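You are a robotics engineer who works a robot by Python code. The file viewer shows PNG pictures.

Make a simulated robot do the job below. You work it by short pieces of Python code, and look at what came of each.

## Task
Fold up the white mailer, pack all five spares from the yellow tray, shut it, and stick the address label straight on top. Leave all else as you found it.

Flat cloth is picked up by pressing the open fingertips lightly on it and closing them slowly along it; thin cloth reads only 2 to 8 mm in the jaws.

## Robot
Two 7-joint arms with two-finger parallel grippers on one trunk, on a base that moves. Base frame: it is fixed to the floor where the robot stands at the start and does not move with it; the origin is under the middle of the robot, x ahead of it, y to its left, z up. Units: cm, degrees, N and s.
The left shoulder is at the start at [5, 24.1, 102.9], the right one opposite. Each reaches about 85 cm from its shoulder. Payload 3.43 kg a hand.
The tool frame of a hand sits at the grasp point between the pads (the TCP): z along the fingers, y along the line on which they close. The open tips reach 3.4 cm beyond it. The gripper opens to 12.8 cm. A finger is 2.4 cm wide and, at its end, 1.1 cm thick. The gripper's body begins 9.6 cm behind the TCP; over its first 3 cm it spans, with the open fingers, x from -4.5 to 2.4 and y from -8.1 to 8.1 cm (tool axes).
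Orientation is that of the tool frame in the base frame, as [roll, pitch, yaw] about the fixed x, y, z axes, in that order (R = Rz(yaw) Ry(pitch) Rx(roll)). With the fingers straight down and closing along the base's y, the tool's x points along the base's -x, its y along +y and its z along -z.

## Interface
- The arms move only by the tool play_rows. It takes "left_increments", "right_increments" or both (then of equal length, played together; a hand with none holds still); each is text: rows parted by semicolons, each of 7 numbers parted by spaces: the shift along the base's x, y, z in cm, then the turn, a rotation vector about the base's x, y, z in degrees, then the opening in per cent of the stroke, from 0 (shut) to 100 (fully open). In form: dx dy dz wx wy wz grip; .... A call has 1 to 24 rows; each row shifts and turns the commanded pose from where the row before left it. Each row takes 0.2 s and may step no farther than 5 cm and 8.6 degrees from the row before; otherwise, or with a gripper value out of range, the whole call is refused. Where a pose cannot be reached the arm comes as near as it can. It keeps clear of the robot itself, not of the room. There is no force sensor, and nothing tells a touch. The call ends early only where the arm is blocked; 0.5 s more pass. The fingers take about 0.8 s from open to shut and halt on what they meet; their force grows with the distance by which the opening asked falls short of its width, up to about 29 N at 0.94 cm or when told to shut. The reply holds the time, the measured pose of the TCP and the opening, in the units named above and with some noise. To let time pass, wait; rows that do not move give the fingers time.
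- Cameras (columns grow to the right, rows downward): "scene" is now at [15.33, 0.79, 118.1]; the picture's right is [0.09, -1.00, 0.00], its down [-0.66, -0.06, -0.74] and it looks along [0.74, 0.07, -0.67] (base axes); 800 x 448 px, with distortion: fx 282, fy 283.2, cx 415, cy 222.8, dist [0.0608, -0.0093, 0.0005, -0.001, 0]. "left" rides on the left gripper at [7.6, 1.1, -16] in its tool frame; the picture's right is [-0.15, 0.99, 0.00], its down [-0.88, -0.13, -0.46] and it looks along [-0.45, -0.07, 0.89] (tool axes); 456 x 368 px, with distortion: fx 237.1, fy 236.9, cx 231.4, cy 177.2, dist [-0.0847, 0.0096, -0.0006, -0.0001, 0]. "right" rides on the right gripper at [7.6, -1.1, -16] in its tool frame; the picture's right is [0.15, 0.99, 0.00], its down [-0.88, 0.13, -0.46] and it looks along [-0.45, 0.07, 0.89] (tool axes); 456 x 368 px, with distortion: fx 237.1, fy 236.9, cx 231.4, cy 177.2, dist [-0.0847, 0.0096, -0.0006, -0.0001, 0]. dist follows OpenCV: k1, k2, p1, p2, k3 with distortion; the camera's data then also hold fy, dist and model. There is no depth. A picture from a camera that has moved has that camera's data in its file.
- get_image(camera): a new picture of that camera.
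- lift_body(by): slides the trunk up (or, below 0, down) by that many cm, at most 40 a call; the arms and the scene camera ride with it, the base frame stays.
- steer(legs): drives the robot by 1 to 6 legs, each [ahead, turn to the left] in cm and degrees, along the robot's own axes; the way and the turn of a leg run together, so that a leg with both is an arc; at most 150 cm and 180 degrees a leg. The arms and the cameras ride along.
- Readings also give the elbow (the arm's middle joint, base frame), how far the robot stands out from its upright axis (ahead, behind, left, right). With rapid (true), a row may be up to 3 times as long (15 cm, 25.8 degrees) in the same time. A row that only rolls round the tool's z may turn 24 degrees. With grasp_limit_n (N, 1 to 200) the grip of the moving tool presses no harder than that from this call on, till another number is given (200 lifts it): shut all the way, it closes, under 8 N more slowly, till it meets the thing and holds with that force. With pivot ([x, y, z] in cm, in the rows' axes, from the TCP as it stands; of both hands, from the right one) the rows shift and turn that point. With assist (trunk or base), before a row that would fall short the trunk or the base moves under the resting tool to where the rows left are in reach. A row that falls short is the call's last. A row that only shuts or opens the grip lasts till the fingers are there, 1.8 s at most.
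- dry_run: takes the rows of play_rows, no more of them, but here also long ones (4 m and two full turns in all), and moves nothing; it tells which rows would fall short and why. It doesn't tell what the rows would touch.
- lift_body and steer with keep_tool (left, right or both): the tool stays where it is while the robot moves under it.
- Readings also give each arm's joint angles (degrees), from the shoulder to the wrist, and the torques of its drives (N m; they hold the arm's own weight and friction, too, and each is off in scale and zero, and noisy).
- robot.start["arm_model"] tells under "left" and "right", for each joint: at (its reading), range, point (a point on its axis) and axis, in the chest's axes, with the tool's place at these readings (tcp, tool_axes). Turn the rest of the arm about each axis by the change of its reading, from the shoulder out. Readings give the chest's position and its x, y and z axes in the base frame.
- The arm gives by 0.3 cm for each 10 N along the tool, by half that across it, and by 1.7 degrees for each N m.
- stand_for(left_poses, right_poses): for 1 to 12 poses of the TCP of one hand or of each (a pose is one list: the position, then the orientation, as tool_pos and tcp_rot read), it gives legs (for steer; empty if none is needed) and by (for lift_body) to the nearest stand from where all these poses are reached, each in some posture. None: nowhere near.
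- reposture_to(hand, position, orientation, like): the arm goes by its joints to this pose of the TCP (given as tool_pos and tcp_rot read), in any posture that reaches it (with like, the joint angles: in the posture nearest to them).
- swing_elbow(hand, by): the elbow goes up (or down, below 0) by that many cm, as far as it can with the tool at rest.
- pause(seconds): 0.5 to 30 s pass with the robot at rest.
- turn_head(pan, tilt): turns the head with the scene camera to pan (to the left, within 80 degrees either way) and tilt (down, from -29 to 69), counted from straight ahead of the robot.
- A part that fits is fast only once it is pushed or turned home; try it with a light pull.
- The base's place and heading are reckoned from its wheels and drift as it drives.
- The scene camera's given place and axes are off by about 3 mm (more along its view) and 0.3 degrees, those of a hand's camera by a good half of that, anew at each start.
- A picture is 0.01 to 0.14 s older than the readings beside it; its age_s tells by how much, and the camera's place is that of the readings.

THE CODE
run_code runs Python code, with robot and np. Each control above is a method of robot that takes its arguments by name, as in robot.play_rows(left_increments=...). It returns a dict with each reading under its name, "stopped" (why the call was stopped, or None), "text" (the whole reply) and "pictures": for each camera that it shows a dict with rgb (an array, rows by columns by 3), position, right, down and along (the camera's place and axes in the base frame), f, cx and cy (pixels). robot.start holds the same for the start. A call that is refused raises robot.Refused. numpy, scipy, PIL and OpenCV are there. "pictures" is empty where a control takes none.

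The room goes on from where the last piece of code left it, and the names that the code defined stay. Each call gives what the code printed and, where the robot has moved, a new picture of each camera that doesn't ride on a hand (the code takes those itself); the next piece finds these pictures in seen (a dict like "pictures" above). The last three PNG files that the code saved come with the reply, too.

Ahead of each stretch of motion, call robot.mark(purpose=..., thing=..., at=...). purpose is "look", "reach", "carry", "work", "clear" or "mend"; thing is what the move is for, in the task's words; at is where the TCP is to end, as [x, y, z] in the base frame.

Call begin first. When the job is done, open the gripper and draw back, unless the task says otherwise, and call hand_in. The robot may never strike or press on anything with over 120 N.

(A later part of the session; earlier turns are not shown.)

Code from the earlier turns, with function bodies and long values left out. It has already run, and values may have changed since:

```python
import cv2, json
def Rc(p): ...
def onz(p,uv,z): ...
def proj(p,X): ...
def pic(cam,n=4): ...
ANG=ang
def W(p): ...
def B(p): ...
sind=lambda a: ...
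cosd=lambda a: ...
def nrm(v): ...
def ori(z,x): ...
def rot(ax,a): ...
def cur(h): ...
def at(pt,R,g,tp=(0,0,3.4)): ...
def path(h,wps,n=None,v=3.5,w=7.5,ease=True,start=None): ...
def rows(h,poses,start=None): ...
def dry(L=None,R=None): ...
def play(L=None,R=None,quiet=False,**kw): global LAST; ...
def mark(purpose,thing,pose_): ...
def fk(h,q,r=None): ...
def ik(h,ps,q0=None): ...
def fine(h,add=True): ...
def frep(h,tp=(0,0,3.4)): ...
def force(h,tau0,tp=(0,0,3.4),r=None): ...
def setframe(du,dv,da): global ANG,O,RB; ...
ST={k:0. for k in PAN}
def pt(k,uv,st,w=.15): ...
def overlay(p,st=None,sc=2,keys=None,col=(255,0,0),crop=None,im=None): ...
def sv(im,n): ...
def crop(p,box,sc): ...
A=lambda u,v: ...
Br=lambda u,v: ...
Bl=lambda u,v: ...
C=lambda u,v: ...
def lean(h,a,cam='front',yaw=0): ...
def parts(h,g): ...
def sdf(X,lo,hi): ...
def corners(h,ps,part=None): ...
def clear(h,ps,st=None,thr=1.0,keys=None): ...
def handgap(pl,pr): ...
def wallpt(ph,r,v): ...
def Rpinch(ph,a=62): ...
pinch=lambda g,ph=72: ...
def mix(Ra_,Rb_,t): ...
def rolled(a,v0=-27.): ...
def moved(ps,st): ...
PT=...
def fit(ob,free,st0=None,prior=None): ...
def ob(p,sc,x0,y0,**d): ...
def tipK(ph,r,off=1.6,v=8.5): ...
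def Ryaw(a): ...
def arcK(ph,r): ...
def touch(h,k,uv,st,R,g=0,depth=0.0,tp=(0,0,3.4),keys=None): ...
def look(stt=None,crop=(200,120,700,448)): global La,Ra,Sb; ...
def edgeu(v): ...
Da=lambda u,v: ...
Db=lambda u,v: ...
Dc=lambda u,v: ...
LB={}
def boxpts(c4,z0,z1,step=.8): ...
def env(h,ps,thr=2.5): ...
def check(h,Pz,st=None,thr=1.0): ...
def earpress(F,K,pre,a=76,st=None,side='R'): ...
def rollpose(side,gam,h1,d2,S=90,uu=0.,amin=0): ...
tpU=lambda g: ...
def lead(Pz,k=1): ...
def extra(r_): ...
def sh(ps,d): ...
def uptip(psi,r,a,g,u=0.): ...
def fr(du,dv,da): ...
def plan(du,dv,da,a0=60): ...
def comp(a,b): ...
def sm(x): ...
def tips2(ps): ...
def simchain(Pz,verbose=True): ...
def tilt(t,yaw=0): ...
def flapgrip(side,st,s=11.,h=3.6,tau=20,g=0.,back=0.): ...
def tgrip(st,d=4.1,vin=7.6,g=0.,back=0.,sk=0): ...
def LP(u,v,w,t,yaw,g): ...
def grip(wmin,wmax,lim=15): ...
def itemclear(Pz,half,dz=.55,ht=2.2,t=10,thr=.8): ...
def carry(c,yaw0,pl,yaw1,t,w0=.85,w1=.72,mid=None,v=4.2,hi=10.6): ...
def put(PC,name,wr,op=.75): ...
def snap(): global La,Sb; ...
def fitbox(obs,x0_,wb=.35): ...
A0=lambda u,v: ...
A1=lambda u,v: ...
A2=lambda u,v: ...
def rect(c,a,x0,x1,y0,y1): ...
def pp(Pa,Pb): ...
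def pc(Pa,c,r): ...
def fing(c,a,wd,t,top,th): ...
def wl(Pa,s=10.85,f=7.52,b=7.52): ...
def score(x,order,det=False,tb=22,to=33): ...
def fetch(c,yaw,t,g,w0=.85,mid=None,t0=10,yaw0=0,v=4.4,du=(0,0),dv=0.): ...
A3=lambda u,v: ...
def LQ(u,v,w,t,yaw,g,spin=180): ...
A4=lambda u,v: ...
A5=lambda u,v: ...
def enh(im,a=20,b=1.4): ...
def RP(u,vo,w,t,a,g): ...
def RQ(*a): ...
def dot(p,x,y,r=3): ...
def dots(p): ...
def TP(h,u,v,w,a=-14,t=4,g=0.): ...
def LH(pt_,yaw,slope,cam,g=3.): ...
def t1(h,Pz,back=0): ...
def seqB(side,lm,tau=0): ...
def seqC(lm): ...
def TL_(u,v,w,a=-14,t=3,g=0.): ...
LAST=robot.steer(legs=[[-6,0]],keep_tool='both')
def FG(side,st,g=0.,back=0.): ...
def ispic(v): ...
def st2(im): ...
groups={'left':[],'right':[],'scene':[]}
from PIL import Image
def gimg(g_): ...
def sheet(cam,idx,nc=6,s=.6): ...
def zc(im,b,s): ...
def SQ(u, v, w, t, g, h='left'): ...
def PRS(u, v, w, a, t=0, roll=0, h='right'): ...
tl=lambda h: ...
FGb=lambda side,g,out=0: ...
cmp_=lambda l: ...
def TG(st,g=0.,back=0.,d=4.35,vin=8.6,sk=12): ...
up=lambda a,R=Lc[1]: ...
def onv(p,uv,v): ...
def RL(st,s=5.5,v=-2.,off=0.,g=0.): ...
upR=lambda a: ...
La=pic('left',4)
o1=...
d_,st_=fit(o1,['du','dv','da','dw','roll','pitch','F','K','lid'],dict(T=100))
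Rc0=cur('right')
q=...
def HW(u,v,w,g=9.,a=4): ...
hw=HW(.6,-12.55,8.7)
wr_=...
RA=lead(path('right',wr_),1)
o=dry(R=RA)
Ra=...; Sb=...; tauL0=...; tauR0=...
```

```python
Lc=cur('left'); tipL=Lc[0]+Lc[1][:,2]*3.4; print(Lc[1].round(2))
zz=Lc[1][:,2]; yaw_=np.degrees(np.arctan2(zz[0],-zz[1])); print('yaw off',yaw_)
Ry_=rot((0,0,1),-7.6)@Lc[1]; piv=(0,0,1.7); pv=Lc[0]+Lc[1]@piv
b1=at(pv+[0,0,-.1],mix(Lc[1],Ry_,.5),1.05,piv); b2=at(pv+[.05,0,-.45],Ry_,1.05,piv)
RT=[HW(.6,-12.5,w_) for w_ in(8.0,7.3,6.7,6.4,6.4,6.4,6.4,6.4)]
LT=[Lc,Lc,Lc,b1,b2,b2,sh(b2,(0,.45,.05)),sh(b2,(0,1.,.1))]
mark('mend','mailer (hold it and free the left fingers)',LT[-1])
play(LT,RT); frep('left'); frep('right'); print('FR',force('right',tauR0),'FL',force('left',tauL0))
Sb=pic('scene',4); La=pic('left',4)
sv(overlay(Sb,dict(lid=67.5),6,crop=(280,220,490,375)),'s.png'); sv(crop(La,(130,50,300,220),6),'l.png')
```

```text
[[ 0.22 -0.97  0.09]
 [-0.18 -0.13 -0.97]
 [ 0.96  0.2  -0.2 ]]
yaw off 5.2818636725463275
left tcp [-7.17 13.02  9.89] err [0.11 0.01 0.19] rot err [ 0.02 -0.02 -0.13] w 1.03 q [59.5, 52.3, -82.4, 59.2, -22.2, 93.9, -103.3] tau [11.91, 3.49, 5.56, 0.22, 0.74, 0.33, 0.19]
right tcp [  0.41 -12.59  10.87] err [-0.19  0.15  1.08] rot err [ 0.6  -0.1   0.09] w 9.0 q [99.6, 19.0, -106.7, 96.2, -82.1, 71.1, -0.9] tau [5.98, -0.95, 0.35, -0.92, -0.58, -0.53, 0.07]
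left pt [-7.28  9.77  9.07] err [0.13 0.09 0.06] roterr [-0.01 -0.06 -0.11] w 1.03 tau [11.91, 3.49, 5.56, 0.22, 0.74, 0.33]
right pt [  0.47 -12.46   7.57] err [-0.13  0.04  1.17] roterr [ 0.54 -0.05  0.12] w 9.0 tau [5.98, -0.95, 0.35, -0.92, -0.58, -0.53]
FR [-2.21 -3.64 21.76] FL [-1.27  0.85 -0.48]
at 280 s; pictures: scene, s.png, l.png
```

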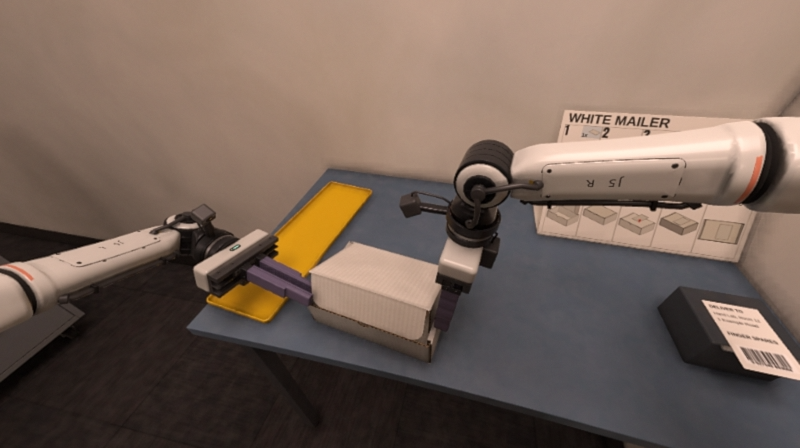

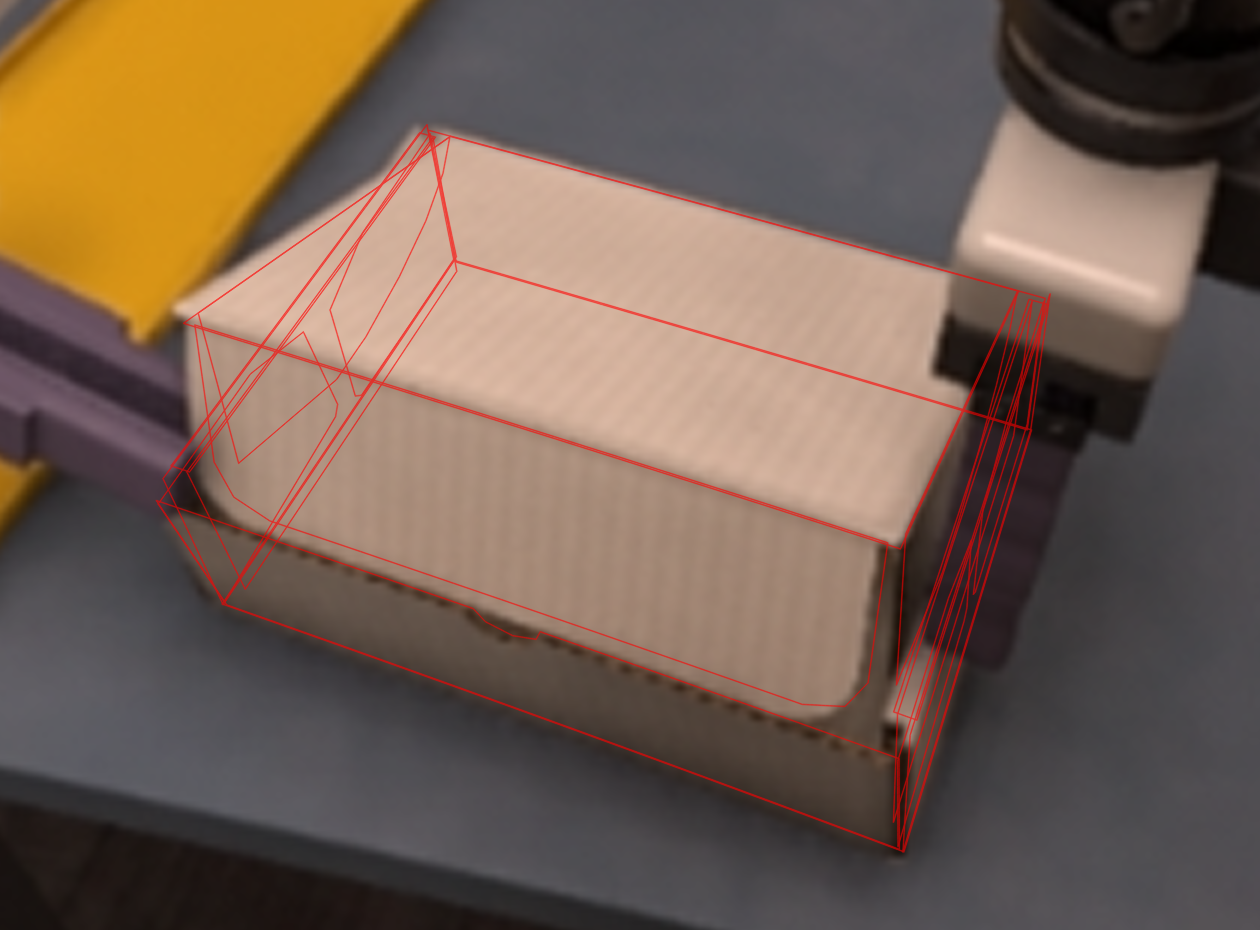

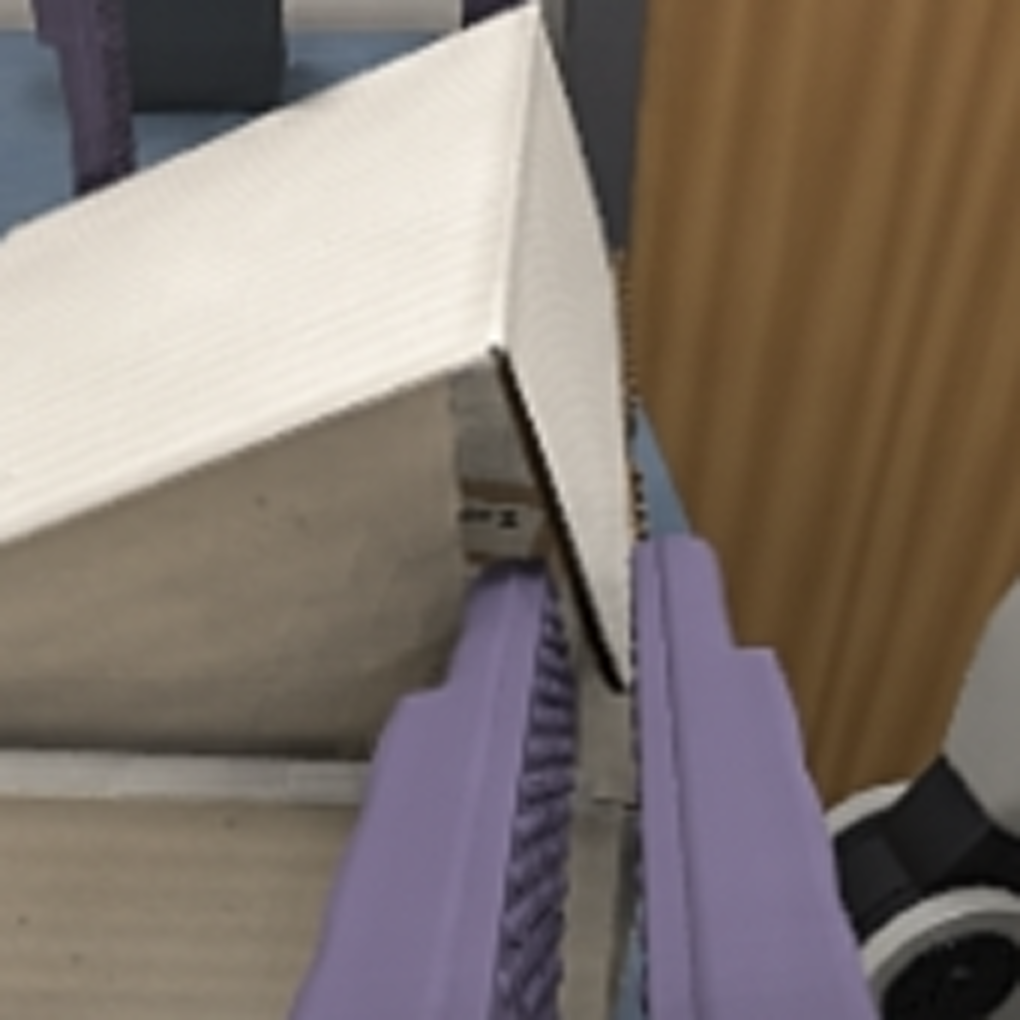

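```python
Lc=cur('left'); RLp=lean('left',60,'top'); LE=(-1.2,0,3.4)
def LL(phi,off=0.,v=5.,s=12.3,R=None):
    u=7.65-s*cosd(phi); w=7.47+s*sind(phi)+.13
    return at((u+.85*min(1,phi/8.)*(phi>0),v,w+off),RLp if R is None else R,0.,LE)
out=[sh(Lc,(0,.8,.1)),sh(Lc,(0,1.8,.3)),sh(Lc,(0,2.9,.7))]
wl_=[at((-5.6,13.4,12.5),mix(Lc[1],RLp,.35),0.,LE),at((-3.6,11,14.6),mix(Lc[1],RLp,.8),0.,LE),LL(24.4,1.2,6.),LL(24.4,.1)]
up_=path('left',wl_,start=out[-1],n=7,ease=False)
dn_=[LL(p_) for p_ in(21,16.5,12,8,5,3)]
check('left',out[1:]+up_,thr=.7)
for p_,ph in zip(dn_,(21,16.5,12,8,5,3)): print(ph,clear('left',p_,dict(lid=90.2-ph),.8,keys=['lid','SL','PL','F']))
print(min(handgap(p_,cur('right')) for p_ in up_+dn_)); o=dry(out+up_+dn_)
```

```text
left 0 {'f-:eFL': 0.5, 'f-:SL': 0.19, 'f-:PL': 0.13, 'f-:IL': 0.63, 'f-:DL': 0.42}
left 8 {'f+:lid': 0.11, 'f-:lid': 0.47}
21 {'f+:lid': 0.06, 'f-:lid': 0.33}
16.5 {'f+:lid': 0.07, 'f-:lid': 0.28}
12 {'f+:lid': 0.08, 'f-:lid': 0.22}
8 {'f+:lid': 0.08, 'f-:lid': 0.17}
5 {'f+:lid': 0.09, 'f-:lid': 0.14}
3 {'f+:lid': 0.08, 'f-:lid': 0.11}
12.9
every row is in reach
at 280 s; pictures: scene
```

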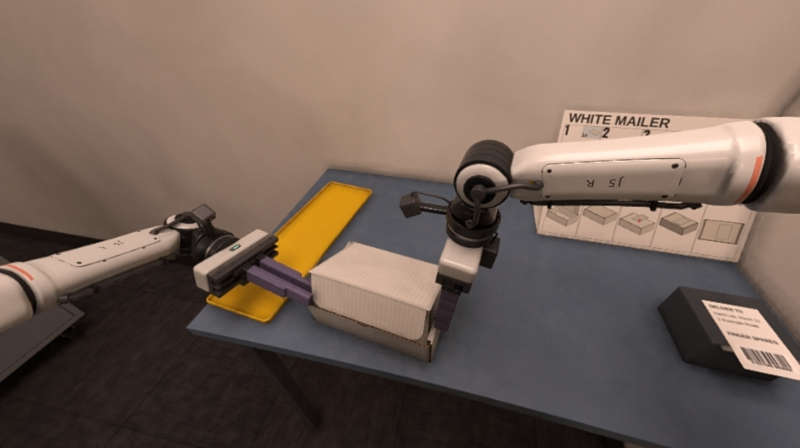

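```python
out=[sh(Lc,(0,.8,.15)),sh(Lc,(0,1.8,.42)),sh(Lc,(0,2.9,.85))]
up_=path('left',wl_,start=out[-1],n=7,ease=False)
mark('reach','lid of the mailer',up_[-1]); play(L=out+up_,quiet=True)
Sb=pic('scene',2); sv(crop(Sb,(280,220,490,375),5),'o.png')
print(clear('left',(*fine('left'),0.),None,1.,keys=['lid']))
La=pic('left',2); sv(overlay(La,None,3,crop=(60,0,400,240)),'l.png')
```

```text
{'f+:lid': 0.17, 'f-:lid': 0.57}
at 283 s; pictures: scene, o.png, l.png
```

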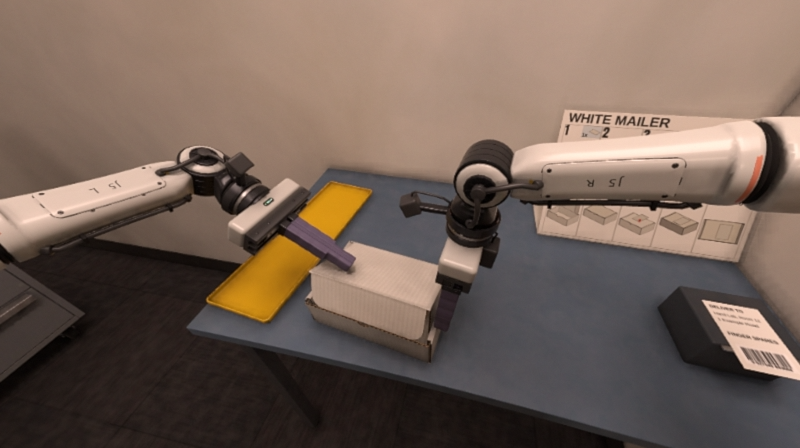

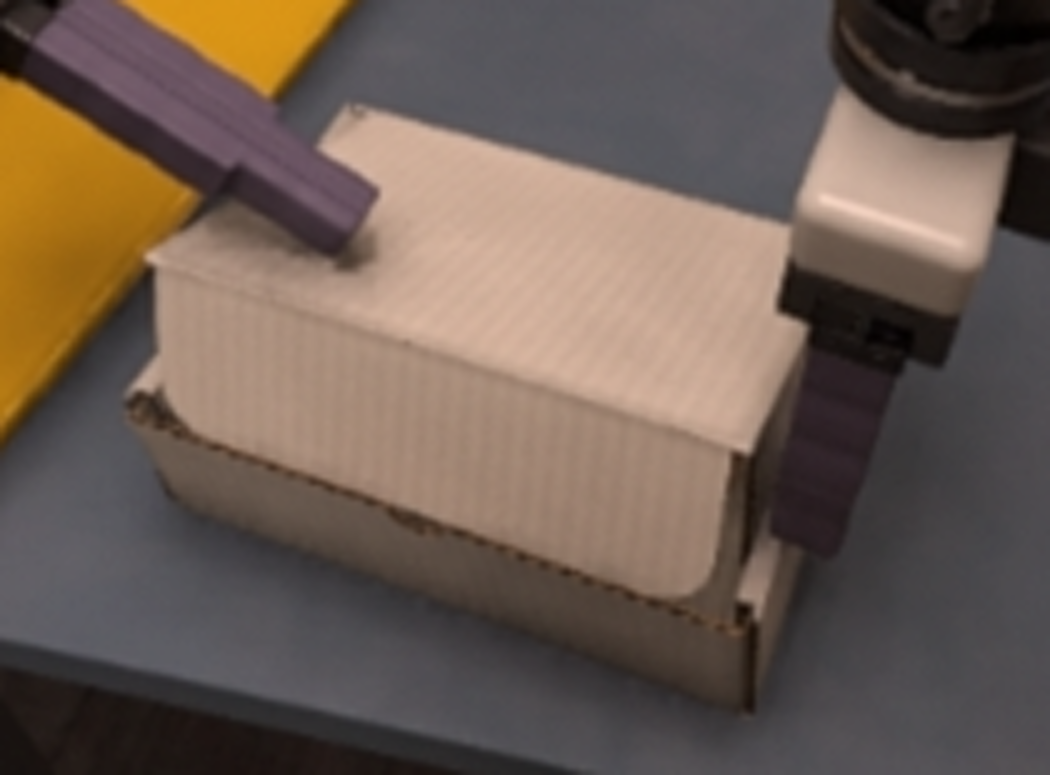

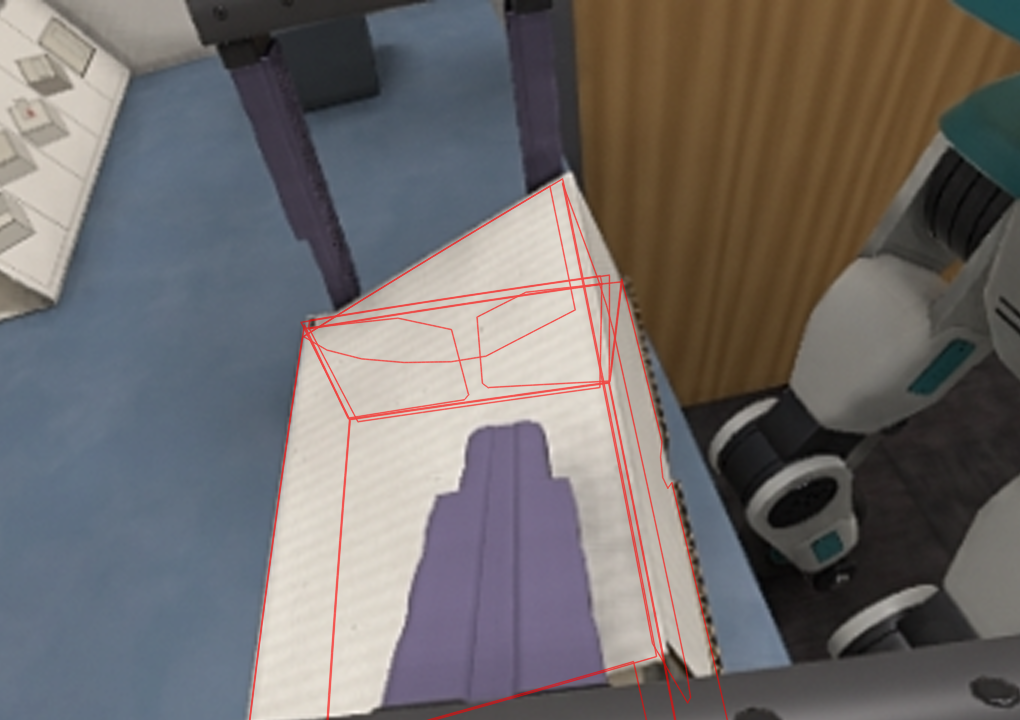

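```python
tauL0=np.array(LAST['left_joint torques'])
dn_=[LL(p_) for p_ in(22.5,19.5,16,12.5,9,6,3.5,2.5)]
mark('work','lid of the mailer',dn_[-1]); play(L=dn_); ST.update(lid=87.5,T=90)
frep('left',LE); frep('right'); print('FL',force('left',tauL0),'FR',force('right',tauR0))
Sb=pic('scene',3); sv(crop(Sb,(280,220,490,375),5),'o.png')
La=pic('left',2); sv(overlay(La,None,3,crop=(60,0,400,240)),'l.png')
```

```text
left tcp [-4.12  7.36 11.13] err [0.26 0.01 0.25] rot err [-0.1  -0.1   0.07] w 0.0 q [67.8, 55.2, -83.2, 80.6, -38.1, 73.4, -96.2] tau [9.96, 2.74, 5.09, 0.52, 0.08, 0.02, 0.19]
right tcp [  0.42 -12.59  10.87] err [-0.18  0.14  1.08] rot err [ 0.6  -0.1   0.09] w 9.0 q [99.6, 19.0, -106.7, 96.2, -82.1, 71.1, -0.9] tau [5.81, -1.46, 0.41, -1.25, -0.61, -0.44, 0.06]
left pt [-4.3   5.01  8.45] err [0.07 0.01 0.32] roterr [-0.18 -0.15  0.18] w 0.0 tau [9.96, 2.74, 5.09, 0.52, 0.08, 0.02]
right pt [  0.47 -12.45   7.56] err [-0.13  0.05  1.16] roterr [ 0.57 -0.05  0.11] w 9.0 tau [5.81, -1.46, 0.41, -1.25, -0.61, -0.44]
FL [ 1.   -0.48  3.1 ] FR [-2.25 -3.89 22.14]
at 284 s; pictures: scene, o.png, l.png
```

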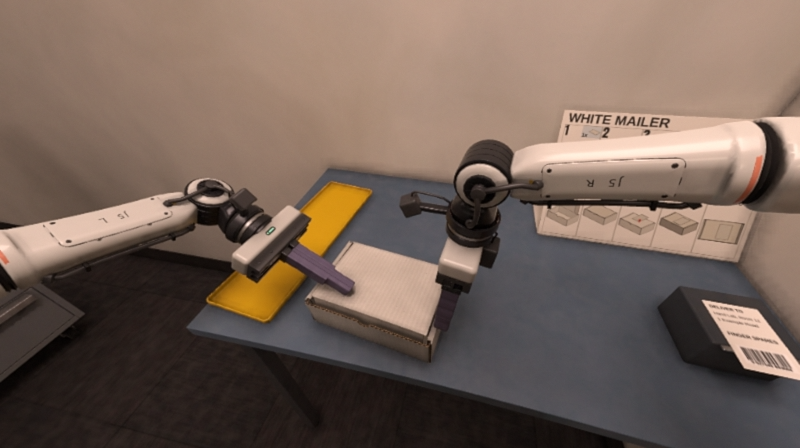

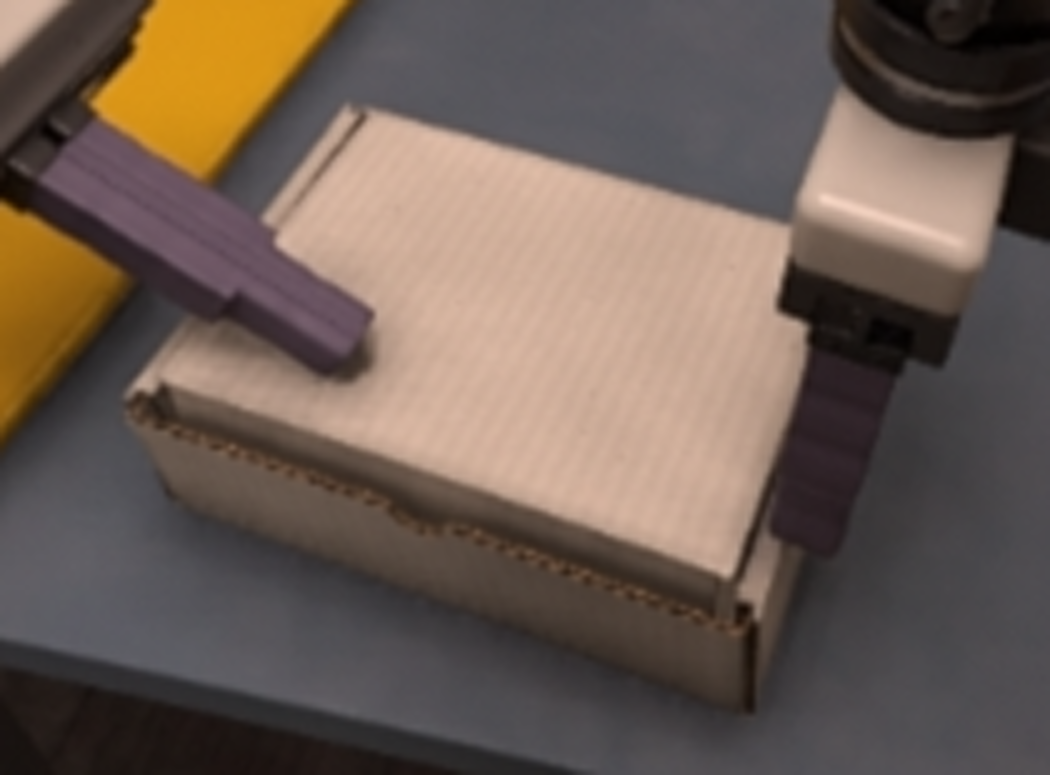

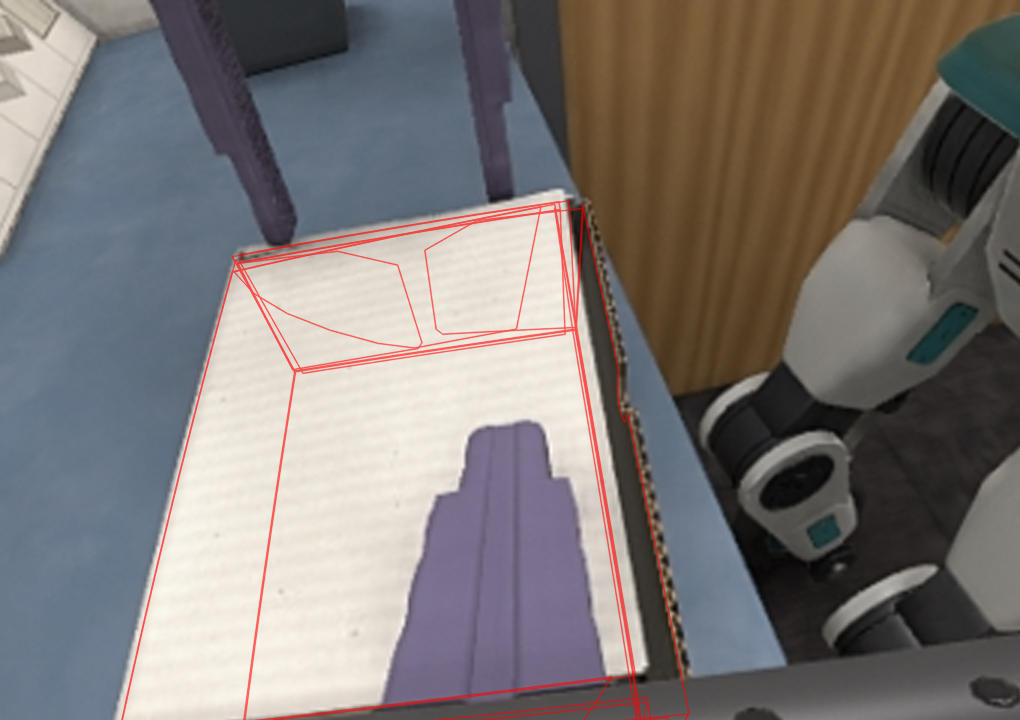

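```python
dn_=[at((-4.5,5,w_),RLp,0.,LE) for w_ in(7.7,7.25,6.8,6.5,6.5)]
mark('work','lid of the mailer',dn_[-1]); play(L=dn_); ST.update(lid=90)
frep('left',LE); print('FL',force('left',tauL0))
Sp_=pic('scene',4); sv(crop(Sp_,(280,220,490,375),5),'o.png')
Lp_=pic('left',2); Rp_=pic('right',3); sv(overlay(Lp_,None,3,crop=(60,0,400,240)),'l.png')
```

```text
left tcp [-4.27  7.36  9.9 ] err [0.23 0.02 0.66] rot err [-0.7  -0.25  0.13] w 0.0 q [67.8, 54.7, -85.3, 79.4, -36.7, 72.7, -98.6] tau [7.0, 2.27, 2.68, -0.87, -1.34, -0.21, 0.16]
right tcp [  0.43 -12.58  10.86] err [-0.17  0.15  1.07] rot err [0.7  0.   0.09] w 9.0 q [99.6, 19.0, -106.7, 96.1, -82.0, 71.2, -1.0] tau [5.57, -1.2, 0.16, -0.99, -0.4, -0.34, 0.02]
left pt [-4.41  4.89  7.15] err [ 0.09 -0.11  0.65] roterr [-0.63 -0.21  0.  ] w 0.0 tau [7.0, 2.27, 2.68, -0.87, -1.34, -0.21]
FL [ 0.53  0.27 10.31]
at 285 s; pictures: scene, o.png, l.png
```

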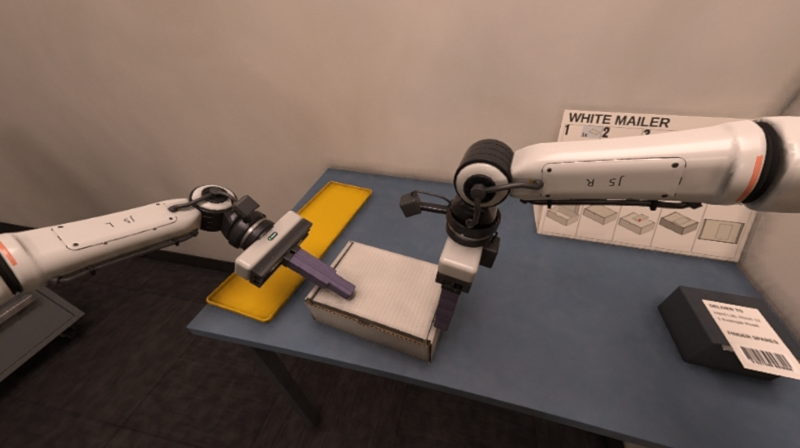

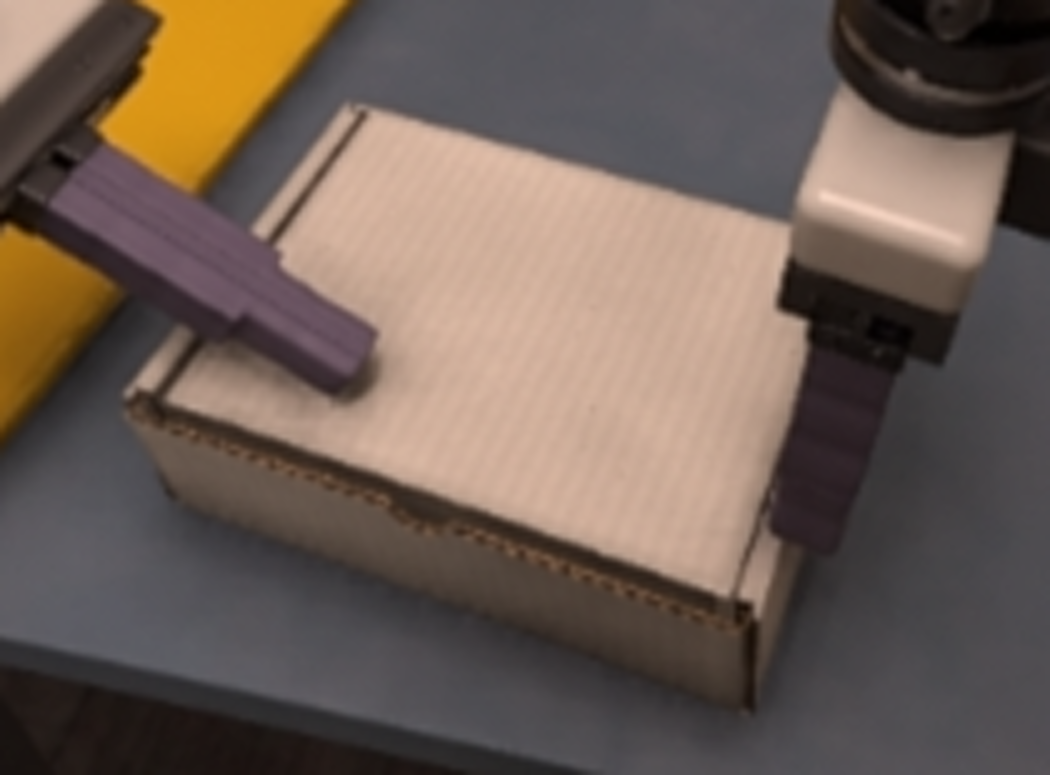

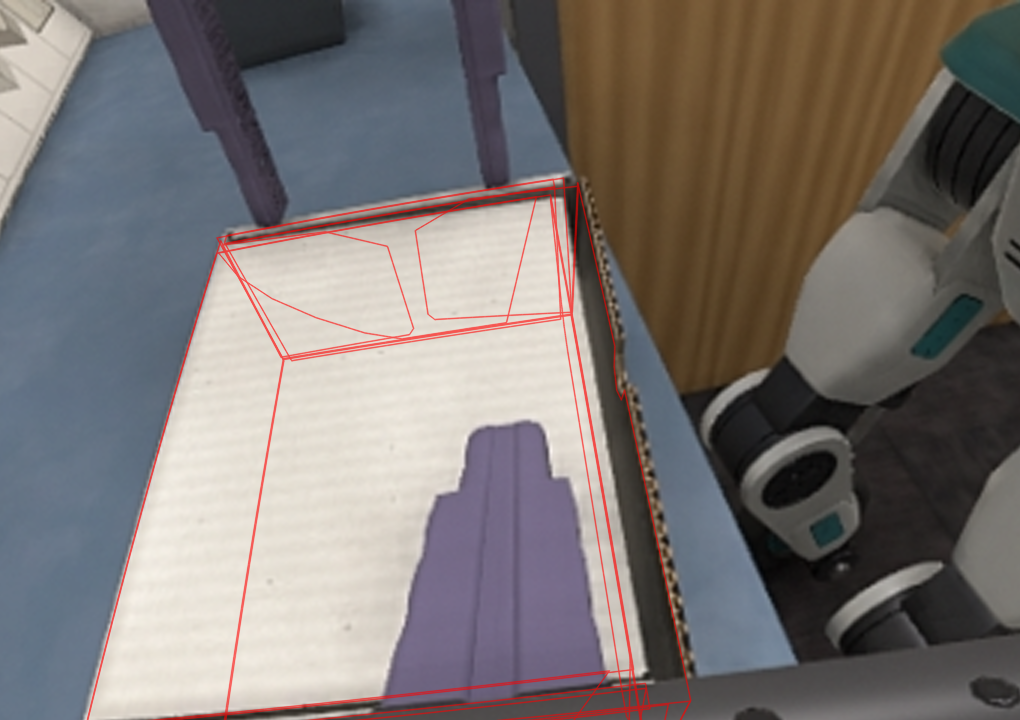

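```python
def mkp(g_):
    j=g_['j']; d={k:(np.array(v) if isinstance(v,list) else v) for k,v in j.items()}; d['rgb']=np.array(Image.open(g_['f'][-1]).convert('RGB')); return d
tg=np.array([[x,y,z] for x in(-30,-45,-60) for y in(-45,-25,-5,15) for z in(0,)],float)
cand=[]
for cam in('left','right'):
    for i,g_ in enumerate(groups[cam]):
        p=mkp(g_); c_=(tg-p['position'])@Rc(p).T; ok=c_[:,2]>5
        if ok.any():
            uv=proj(p,tg[ok]); n=((uv[:,0]>0)&(uv[:,0]<456)&(uv[:,1]>0)&(uv[:,1]<230)&(np.hypot(c_[ok,0],c_[ok,1])<1.6*c_[ok,2])).sum()
            if n: cand.append((n,cam,i))
cand.sort(reverse=True); print(cand[:12])
ims=[]
for n,cam,i in cand[:6]:
    p=mkp(groups[cam][i]); im=cv2.resize(p['rgb'],None,fx=1.3,fy=1.3); im=enh(im,0,1.8)
    for X_ in tg:
        if (X_-p['position'])@p['along']>5:
            uv=proj(p,X_[None])[0]*1.3
            if np.abs(uv).max()<2000: cv2.circle(im,tuple(int(a) for a in uv),3,(255,0,0),-1)
    ims.append(im)
while len(ims)<6: ims.append(ims[0]*0)
sv(np.vstack([np.hstack(ims[:3]),np.hstack(ims[3:])]),'l.png')
print({k:B(v).round(1) for k,v in LB.items()}); print('chest',B(np.array(LAST['chest position'])),'heading',26.9-ANG)
for X_ in([57.5,-43.1,78],[52.3,-43.7,78],[48,-46.8,78],[17.9,-56.3,78],[75.7,-37.6,78]): print('wall',B(np.array(X_)).round(1))
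```

```text
[(np.int64(10), 'right', 23), (np.int64(8), 'left', 64), (np.int64(7), 'right', 52), (np.int64(7), 'right', 50), (np.int64(7), 'right', 49), (np.int64(7), 'right', 22), (np.int64(7), 'right', 21), (np.int64(7), 'right', 19), (np.int64(7), 'left', 66), (np.int64(7), 'left', 65), (np.int64(6), 'right', 44), (np.int64(6), 'right', 20)]
{'FL': array([  4.9, -54.7,   7.2]), 'FR': array([  5.8, -62.2,   7.4]), 'BL': array([ 16.3, -53.4,   7.3]), 'BR': array([ 17.2, -60.9,   7.4]), 'dFL': array([  7.8, -52.2,   7.3]), 'dBL': array([ 18.5, -51. ,   7.2]), 'dFR': array([  9.5, -63.9,   7. ]), 'bFL': array([  7.8, -52.2,   0.4])}
chest [-43.53 -20.93  37.12] heading 14.49387296355696
wall [ -3.1 -73.9   0. ]
wall [ -8.3 -73.4   0. ]
wall [-13.1 -75.5   0. ]
wall [-44.6 -78.3   0. ]
wall [ 15.9 -72.5   0. ]
at 285 s; pictures: l.png
```

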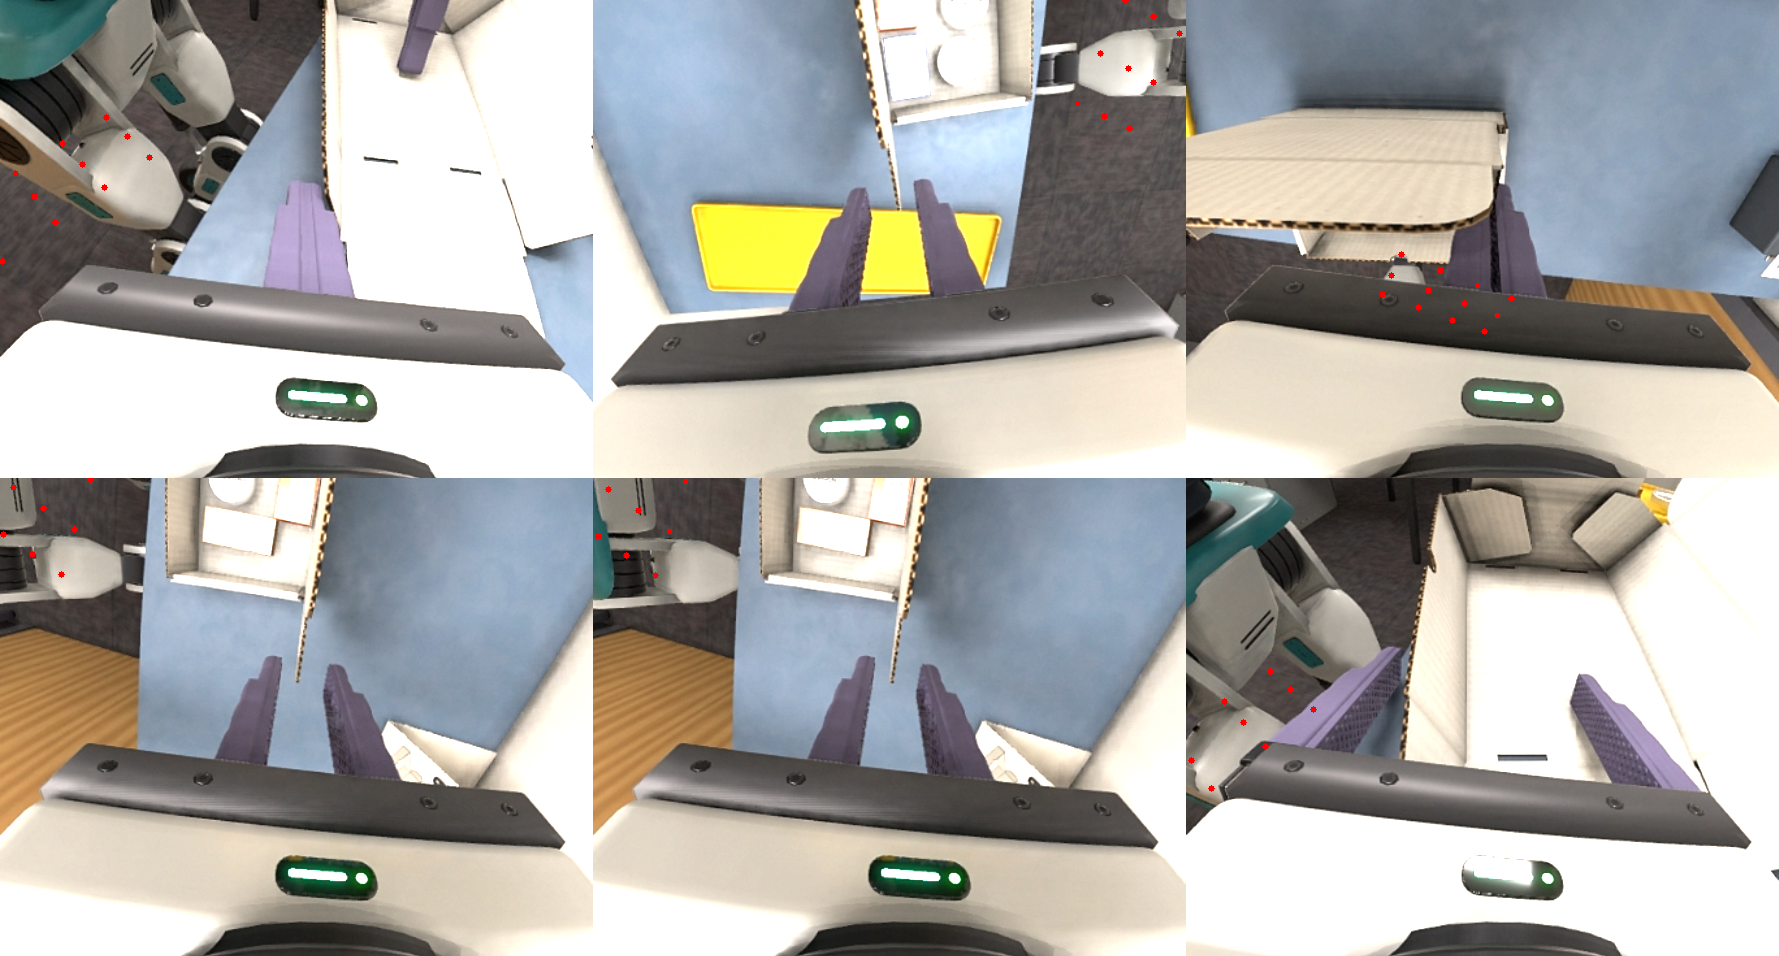

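```python
LBb={k:B(v) for k,v in LB.items()}
la=nrm((LBb['BL']+LBb['BR']-LBb['FL']-LBb['FR'])*[1,1,0]); ya=np.degrees(np.arctan2(la[1],la[0])); fc=(LBb['FL']+LBb['FR'])/2; print(ya,fc)
def LG(org,yaw,pitch,beta,cam,g=2.,tp=(1.5,2.2),back=0.):
    """hand pinching the label; org = centre of its front edge, yaw/pitch of its long axis; tp = tip centre in the label (along, left)"""
    Rl=rot((0,0,1),yaw)@rot((0,1,0),pitch)
    z=Rl@[cosd(beta),sind(beta),0]; x=cam*(Rl@[-sind(beta),cosd(beta),0])
    return at(np.array(org)+Rl@[tp[0],tp[1],0]-z*back,ori(z,x),g)
def tryL(beta,cam,dz=0,pitch=8):
    Lc=cur('left'); pk=LG(fc,ya,pitch,beta,cam); pl=LG((-5.6,0,8.9),0,8,beta,cam)
    Pz=[sh(Lc,(0,1,5)),(np.array([-14,0,18.]),mix(Lc[1],pk[1],.5),2.),sh(LG(fc,ya,pitch,beta,cam,back=14),(0,0,6)),LG(fc,ya,pitch,beta,cam,back=5),pk,sh(pk,(-3,0,4)),sh(pk,(-8,20,5)),sh(pl,(0,-8,4)),pl,LG((-5.6,0,8.9),0,8,beta,cam,back=5)]
    o=robot.dry_run(left_increments='; '.join(rows('left',[sh(p_,(0,0,dz)) for p_ in Pz])))
    return o['text'][:230],Pz
for beta in(-30,-45,-60,-80):
    for cam in(1,-1):
        for dz in(0,12):
            print(beta,cam,dz,tryL(beta,cam,dz)[0].replace('left hand would fall short: ',''))
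```

```text
6.672311964194672 [  5.33 -58.49   7.34]
-30 1 0 row 3, 4, 5, 6, 7, 8, 9, 10 (row 3: the arm would meet the robot's body; short by 25.8 cm and 33.0 degrees; another posture of the arm reaches the last pose; with assist the robot looks for a place from
-30 1 12 row 3, 4, 5, 6, 7, 8, 9, 10 (row 3: joint 4 at its end (1 is at the shoulder); short by 44.7 cm and 59.0 degrees; another posture of the arm reaches the last pose; with assist the robot looks for a plac
-30 -1 0 row 3, 4, 5, 6, 7, 8 (row 3: joint 4 at its end (1 is at the shoulder); short by 49.3 cm and 45.0 degrees; another posture of the arm reaches the last pose; with assist the robot looks for a place from 
-30 -1 12 row 2, 3, 4, 5, 6, 7, 8, 9, 10 (row 2: joint 4 at its end (1 is at the shoulder); short by 0.5 cm and 2.0 degrees; another posture of the arm reaches the last pose; with assist the robot looks for a pla
-45 1 0 row 3, 4, 5, 6, 7 (row 3: the arm would meet the robot's body; short by 5.6 cm and 7.0 degrees; another posture of the arm reaches the last pose; with assist the robot looks for a place from which the r
-45 1 12 row 3, 4, 5, 6, 7 (row 3: joint 4 at its end (1 is at the shoulder); short by 33.3 cm and 44.0 degrees; another posture of the arm reaches the last pose; with assist the robot looks for a place from whi
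-45 -1 0 row 3, 4, 5, 6, 7, 8 (row 3: joint 4 at its end (1 is at the shoulder); short by 39.1 cm and 36.0 degrees; another posture of the arm reaches the last pose; with assist the robot looks for a place from 
-45 -1 12 row 3, 4, 5, 6, 7, 8 (row 3: joint 4 at its end (1 is at the shoulder); short by 43.5 cm and 40.0 degrees; another posture of the arm reaches the last pose; with assist the robot looks for a place from 
-60 1 0 row 4, 5, 6, 7 (row 4: the arm would meet the robot's body; short by 1.1 cm and 0.0 degrees; another posture of the arm reaches the last pose; with assist the robot looks for a place from which the rows
-60 1 12 row 4, 5, 6, 7 (row 4: the arm would meet the robot's body; short by 1.7 cm and 0.0 degrees; another posture of the arm reaches the last pose; with assist the robot looks for a place from which the rows
-60 -1 0 row 4, 5, 6, 7 (row 4: the arm would meet the robot's body; short by 3.8 cm and 0.0 degrees; another posture of the arm reaches the last pose; with assist the robot looks for a place from which the rows
-60 -1 12 row 4, 5, 6, 7 (row 4: the arm would meet the robot's body; short by 8.7 cm and 0.0 degrees; another posture of the arm reaches the last pose; with assist the robot looks for a place from which the rows
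-80 1 0 row 3, 4, 5, 6, 7 (row 3: the arm would meet the other arm; short by 12.2 cm and 15.0 degrees; another posture of the arm reaches the last pose; with assist the robot looks for a place from which the ro
-80 1 12 row 3, 4, 5, 6, 7, 8, 9, 10 (row 3: the arm would meet the other arm; short by 13.4 cm and 17.0 degrees; another posture of the arm reaches the last pose; with assist the robot looks for a place from wh
-80 -1 0 row 3, 4, 5, 6, 7 (row 3: the arm would meet the other arm; short by 11.5 cm and 11.0 degrees; another posture of the arm reaches the last pose; with assist the robot looks for a place from which the ro
-80 -1 12 row 3, 4, 5, 6, 7, 8 (row 3: the arm would meet the other arm; short by 18.5 cm and 18.0 degrees; another posture of the arm reaches the last pose; with assist the robot looks for a place from which the
at 285 s; pictures: scene
```

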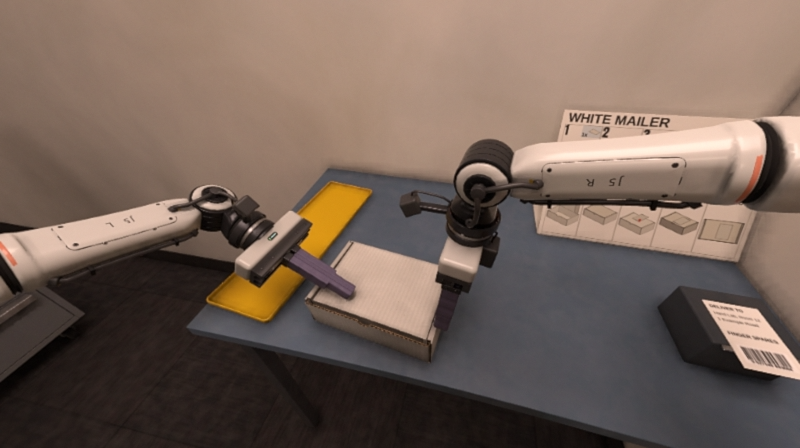

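```python
def standT(legs,dz):
    """returns function mapping box-frame poses for the future stand to poses for the present stand, and the future (u,v,heading)"""
    x,y,hd=LAST['robot x, y, heading']; c0=B(np.array([x,y,78.])); h0=hd-ANG; c=c0.copy(); h=h0
    for d,t in legs:
        k=np.sinc(t/360.); c=c+d*k*np.array([cosd(h+t/2),sind(h+t/2),0]); h+=t
    Rr=rot((0,0,1),h0-h)
    return (lambda ps:(c0+Rr@(ps[0]-c)-[0,0,dz],Rr@ps[1],ps[2])),(c[0],c[1],h),(lambda X:c+Rr.T@(X+[0,0,dz]-c0))
def tryR(legs,dz,cam,beta=0,pitch=7,verbose=False):
    f,stn,fi=standT(legs,dz); Rc0=cur('right'); Lc=cur('left'); tp=(2.0,0)
    pk=LG(fc,ya,pitch,beta,cam,tp=tp); pl=LG((-5.6,0,8.9),0,8,beta,cam,tp=tp)
    fut=[sh(LG(fc,ya,pitch,beta,cam,tp=tp,back=7),(0,6,5)),LG(fc,ya,pitch,beta,cam,tp=tp,back=5),pk,sh(pk,(-3,0,4)),sh(pk,(-6,25,5)),sh(pl,(0,-8,4)),pl,LG((-5.6,0,8.9),0,8,beta,cam,tp=tp,back=5)]
    s0=sh(Rc0,(0,0,6)); f0=f(fut[0])
    Pz=[s0,((s0[0]+f0[0])/2+[4,0,4],mix(s0[1],f0[1],.5),2.)]+[f(p_) for p_ in fut]
    o=robot.dry_run(right_increments='; '.join(rows('right',Pz)),left_increments='; '.join(rows('left',[sh(Lc,(0,12,14))]*len(Pz))))
    el=[];q=None; prev=Rc0
    for p_ in Pz:
        for t in(.33,.66,1): q,e=ik('right',(prev[0]*(1-t)+p_[0]*t,mix(prev[1],p_[1],t),0),q)
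        prev=p_; el.append(fi(fk('right',q)[2][3]))
        if verbose: print(q.round(0),round(e,1),el[-1].round(0))
    return o['text'][:130].replace('right hand would fall short: ',''),np.round(stn,1),'elbow vmin',round(min(e_[1] for e_ in el[2:]))
for legs in([[-16,0]],[[-22,0]],[[-28,0]],[[-22,-12]],[[-28,-14]]):
    for dz in(0,-12):
        for cam in(1,-1): print(legs,dz,cam,*tryR(legs,dz,cam))
```

```text
[[-16, 0]] 0 1 row 3, 4, 5, 6, 7, 8, 9, 10 (row 3: joint 5 at its end (1 is at the shoulder); short by 12.0 cm and 2 [-59.  -24.7  14.5] elbow vmin -55
[[-16, 0]] 0 -1 row 7, 8, 9, 10 (row 7: the arm would meet the robot's body; short by 11.5 cm and 0.0 degrees; no cle [-59.  -24.7  14.5] elbow vmin -76
[[-16, 0]] -12 1 row 3, 7, 8, 9, 10 (row 3: joint 4, 5 at its end (1 is at the shoulder); short by 6.6 cm and 15.0 deg [-59.  -24.7  14.5] elbow vmin -76
[[-16, 0]] -12 -1 row 7, 8, 9, 10 (row 7: the arm would meet the robot's body; short by 13.2 cm and 0.0 degrees; no cle [-59.  -24.7  14.5] elbow vmin -76
[[-22, 0]] 0 1 row 3, 4, 5, 6, 7, 8, 9, 10 (row 3: joint 5 at its end (1 is at the shoulder); short by 11.2 cm and 2 [-64.8 -26.2  14.5] elbow vmin -55
[[-22, 0]] 0 -1 row 7, 8, 9, 10 (row 7: the arm would meet the robot's body; short by 12.5 cm and 0.0 degrees; no cle [-64.8 -26.2  14.5] elbow vmin -76
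[[-22, 0]] -12 1 row 3, 7, 8, 9, 10 (row 3: joint 5 at its end (1 is at the shoulder); short by 6.4 cm and 14.0 degree [-64.8 -26.2  14.5] elbow vmin -79
[[-22, 0]] -12 -1 row 7, 8, 9, 10 (row 7: the arm would meet the robot's body; short by 14.3 cm and 0.0 degrees; no cle [-64.8 -26.2  14.5] elbow vmin -79
[[-28, 0]] 0 1 row 3, 4, 5, 6, 7, 8, 9, 10 (row 3: joint 5 at its end (1 is at the shoulder); short by 10.4 cm and 2 [-70.6 -27.7  14.5] elbow vmin -60
[[-28, 0]] 0 -1 row 9, 10 (row 9: the arm would meet the robot's body; short by 6.0 cm and 0.0 degrees; no clear post [-70.6 -27.7  14.5] elbow vmin -75
[[-28, 0]] -12 1 row 3, 4, 5, 6, 7, 8, 9, 10 (row 3: joint 5 at its end (1 is at the shoulder); short by 6.0 cm and 13 [-70.6 -27.7  14.5] elbow vmin -65
[[-28, 0]] -12 -1 row 7, 8, 9, 10 (row 7: joint 5 at its end (1 is at the shoulder); short by 16.2 cm and 0.0 degrees;  [-70.6 -27.7  14.5] elbow vmin -65
[[-22, -12]] 0 1 row 3, 4, 5, 6, 7, 8, 9, 10 (row 3: joint 5 at its end (1 is at the shoulder); short by 8.3 cm and 23 [-65.2 -24.    2.5] elbow vmin -61
[[-22, -12]] 0 -1 row 9, 10 (row 9: the arm would meet the robot's body; short by 8.6 cm and 0.0 degrees; no clear post [-65.2 -24.    2.5] elbow vmin -75
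[[-22, -12]] -12 1 row 7, 8, 9, 10 (row 7: the arm would meet the robot's body; short by 14.6 cm and 0.0 degrees; no cle [-65.2 -24.    2.5] elbow vmin -67
[[-22, -12]] -12 -1 row 7, 8, 9, 10 (row 7: the arm would meet the robot's body; short by 14.5 cm and 0.0 degrees; no cle [-65.2 -24.    2.5] elbow vmin -67
[[-28, -14]] 0 1 row 3, 4, 5, 6, 7, 8, 9, 10 (row 3: joint 5 at its end (1 is at the shoulder); short by 7.8 cm and 22 [-71.2 -24.4   0.5] elbow vmin -64
[[-28, -14]] 0 -1 row 8, 9, 10 (row 8: the arm would meet the robot's body; short by 2.6 cm and 1.0 degrees; no clear p [-71.2 -24.4   0.5] elbow vmin -72
[[-28, -14]] -12 1 row 7, 8, 9, 10 (row 7: joint 5 at its end (1 is at the shoulder); short by 15.3 cm and 0.0 degrees;  [-71.2 -24.4   0.5] elbow vmin -67
[[-28, -14]] -12 -1 row 8, 9, 10 (row 8: the arm would meet the robot's body; short by 0.9 cm and 0.0 degrees; no clear p [-71.2 -24.4   0.5] elbow vmin -74
at 285 s; pictures: scene
```

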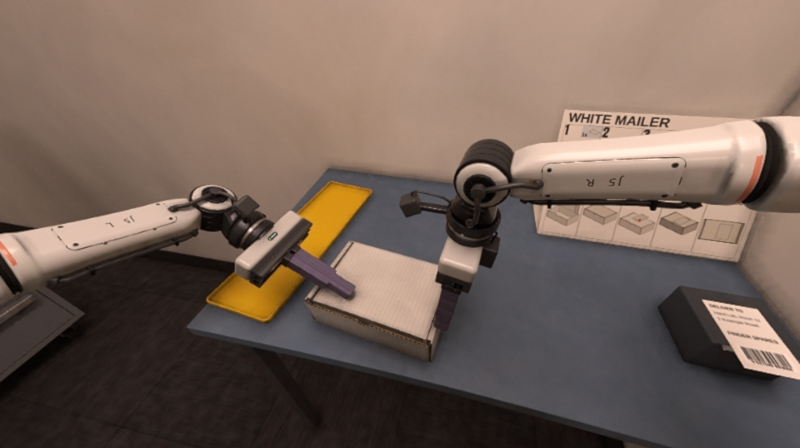

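```python
print(LAST['text'])
print(cur('left'),cur('right'))
ps=pic('scene'); pl_=pic('left'); pr_=pic('right')
sv(crop(ps,(0,0,800,448),2),'a.png'); sv(np.hstack([crop(pl_,(0,0,456,368),2),crop(pr_,(0,0,456,368),2)]),'b.png')
```

```text
t: 285.4
left_tool_pos: [38.86, 36.04, 87.9]
left_tcp_rot: [-179.5, -60.7, -77.9]
left_width: 0.0
left_joint angles: [67.8, 54.7, -85.3, 79.4, -36.7, 72.7, -98.6]
left_joint torques: [7.0, 2.27, 2.68, -0.87, -1.34, -0.21, 0.16]
left_elbow: [5.72, 53.49, 107.62]
right_tool_pos: [47.73, 17.57, 88.86]
right_tcp_rot: [180.0, -4.7, 102.5]
right_width: 9.0
right_joint angles: [99.6, 19.0, -106.7, 96.1, -82.0, 71.2, -1.0]
right_joint torques: [5.57, -1.2, 0.16, -0.99, -0.4, -0.34, 0.02]
right_elbow: [52.17, -13.24, 119.57]
left joints allow a turn about the tool's z of: [80.0, -300.0]
trunk travel left (down, up): [-32.1, 8.0]
robot x, y, heading: [6.61, 0.18, 26.9]
stands out: [54.5, 28.0, 54.3, 38.7]
chest position: [6.59, -0.03, 115.12]
chest axes: [[0.8929, 0.4503, 0.0025], [-0.4503, 0.8929, 0.0005], [-0.002, -0.0016, 1.0]]
head pan, tilt: [5.4, 41.9]
(array([-4.5 ,  7.34,  9.24]), array([[-0.  , -1.  , -0.  ],
       [-0.5 , -0.  , -0.87],
       [ 0.87,  0.  , -0.5 ]]), 0.0) (array([  0.6 , -12.74,   9.79]), array([[ 0.  ,  1.  , -0.  ],
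       [ 1.  ,  0.  ,  0.07],
       [ 0.07,  0.  , -1.  ]]), 9.0)
at 285 s; pictures: a.png, b.png
```

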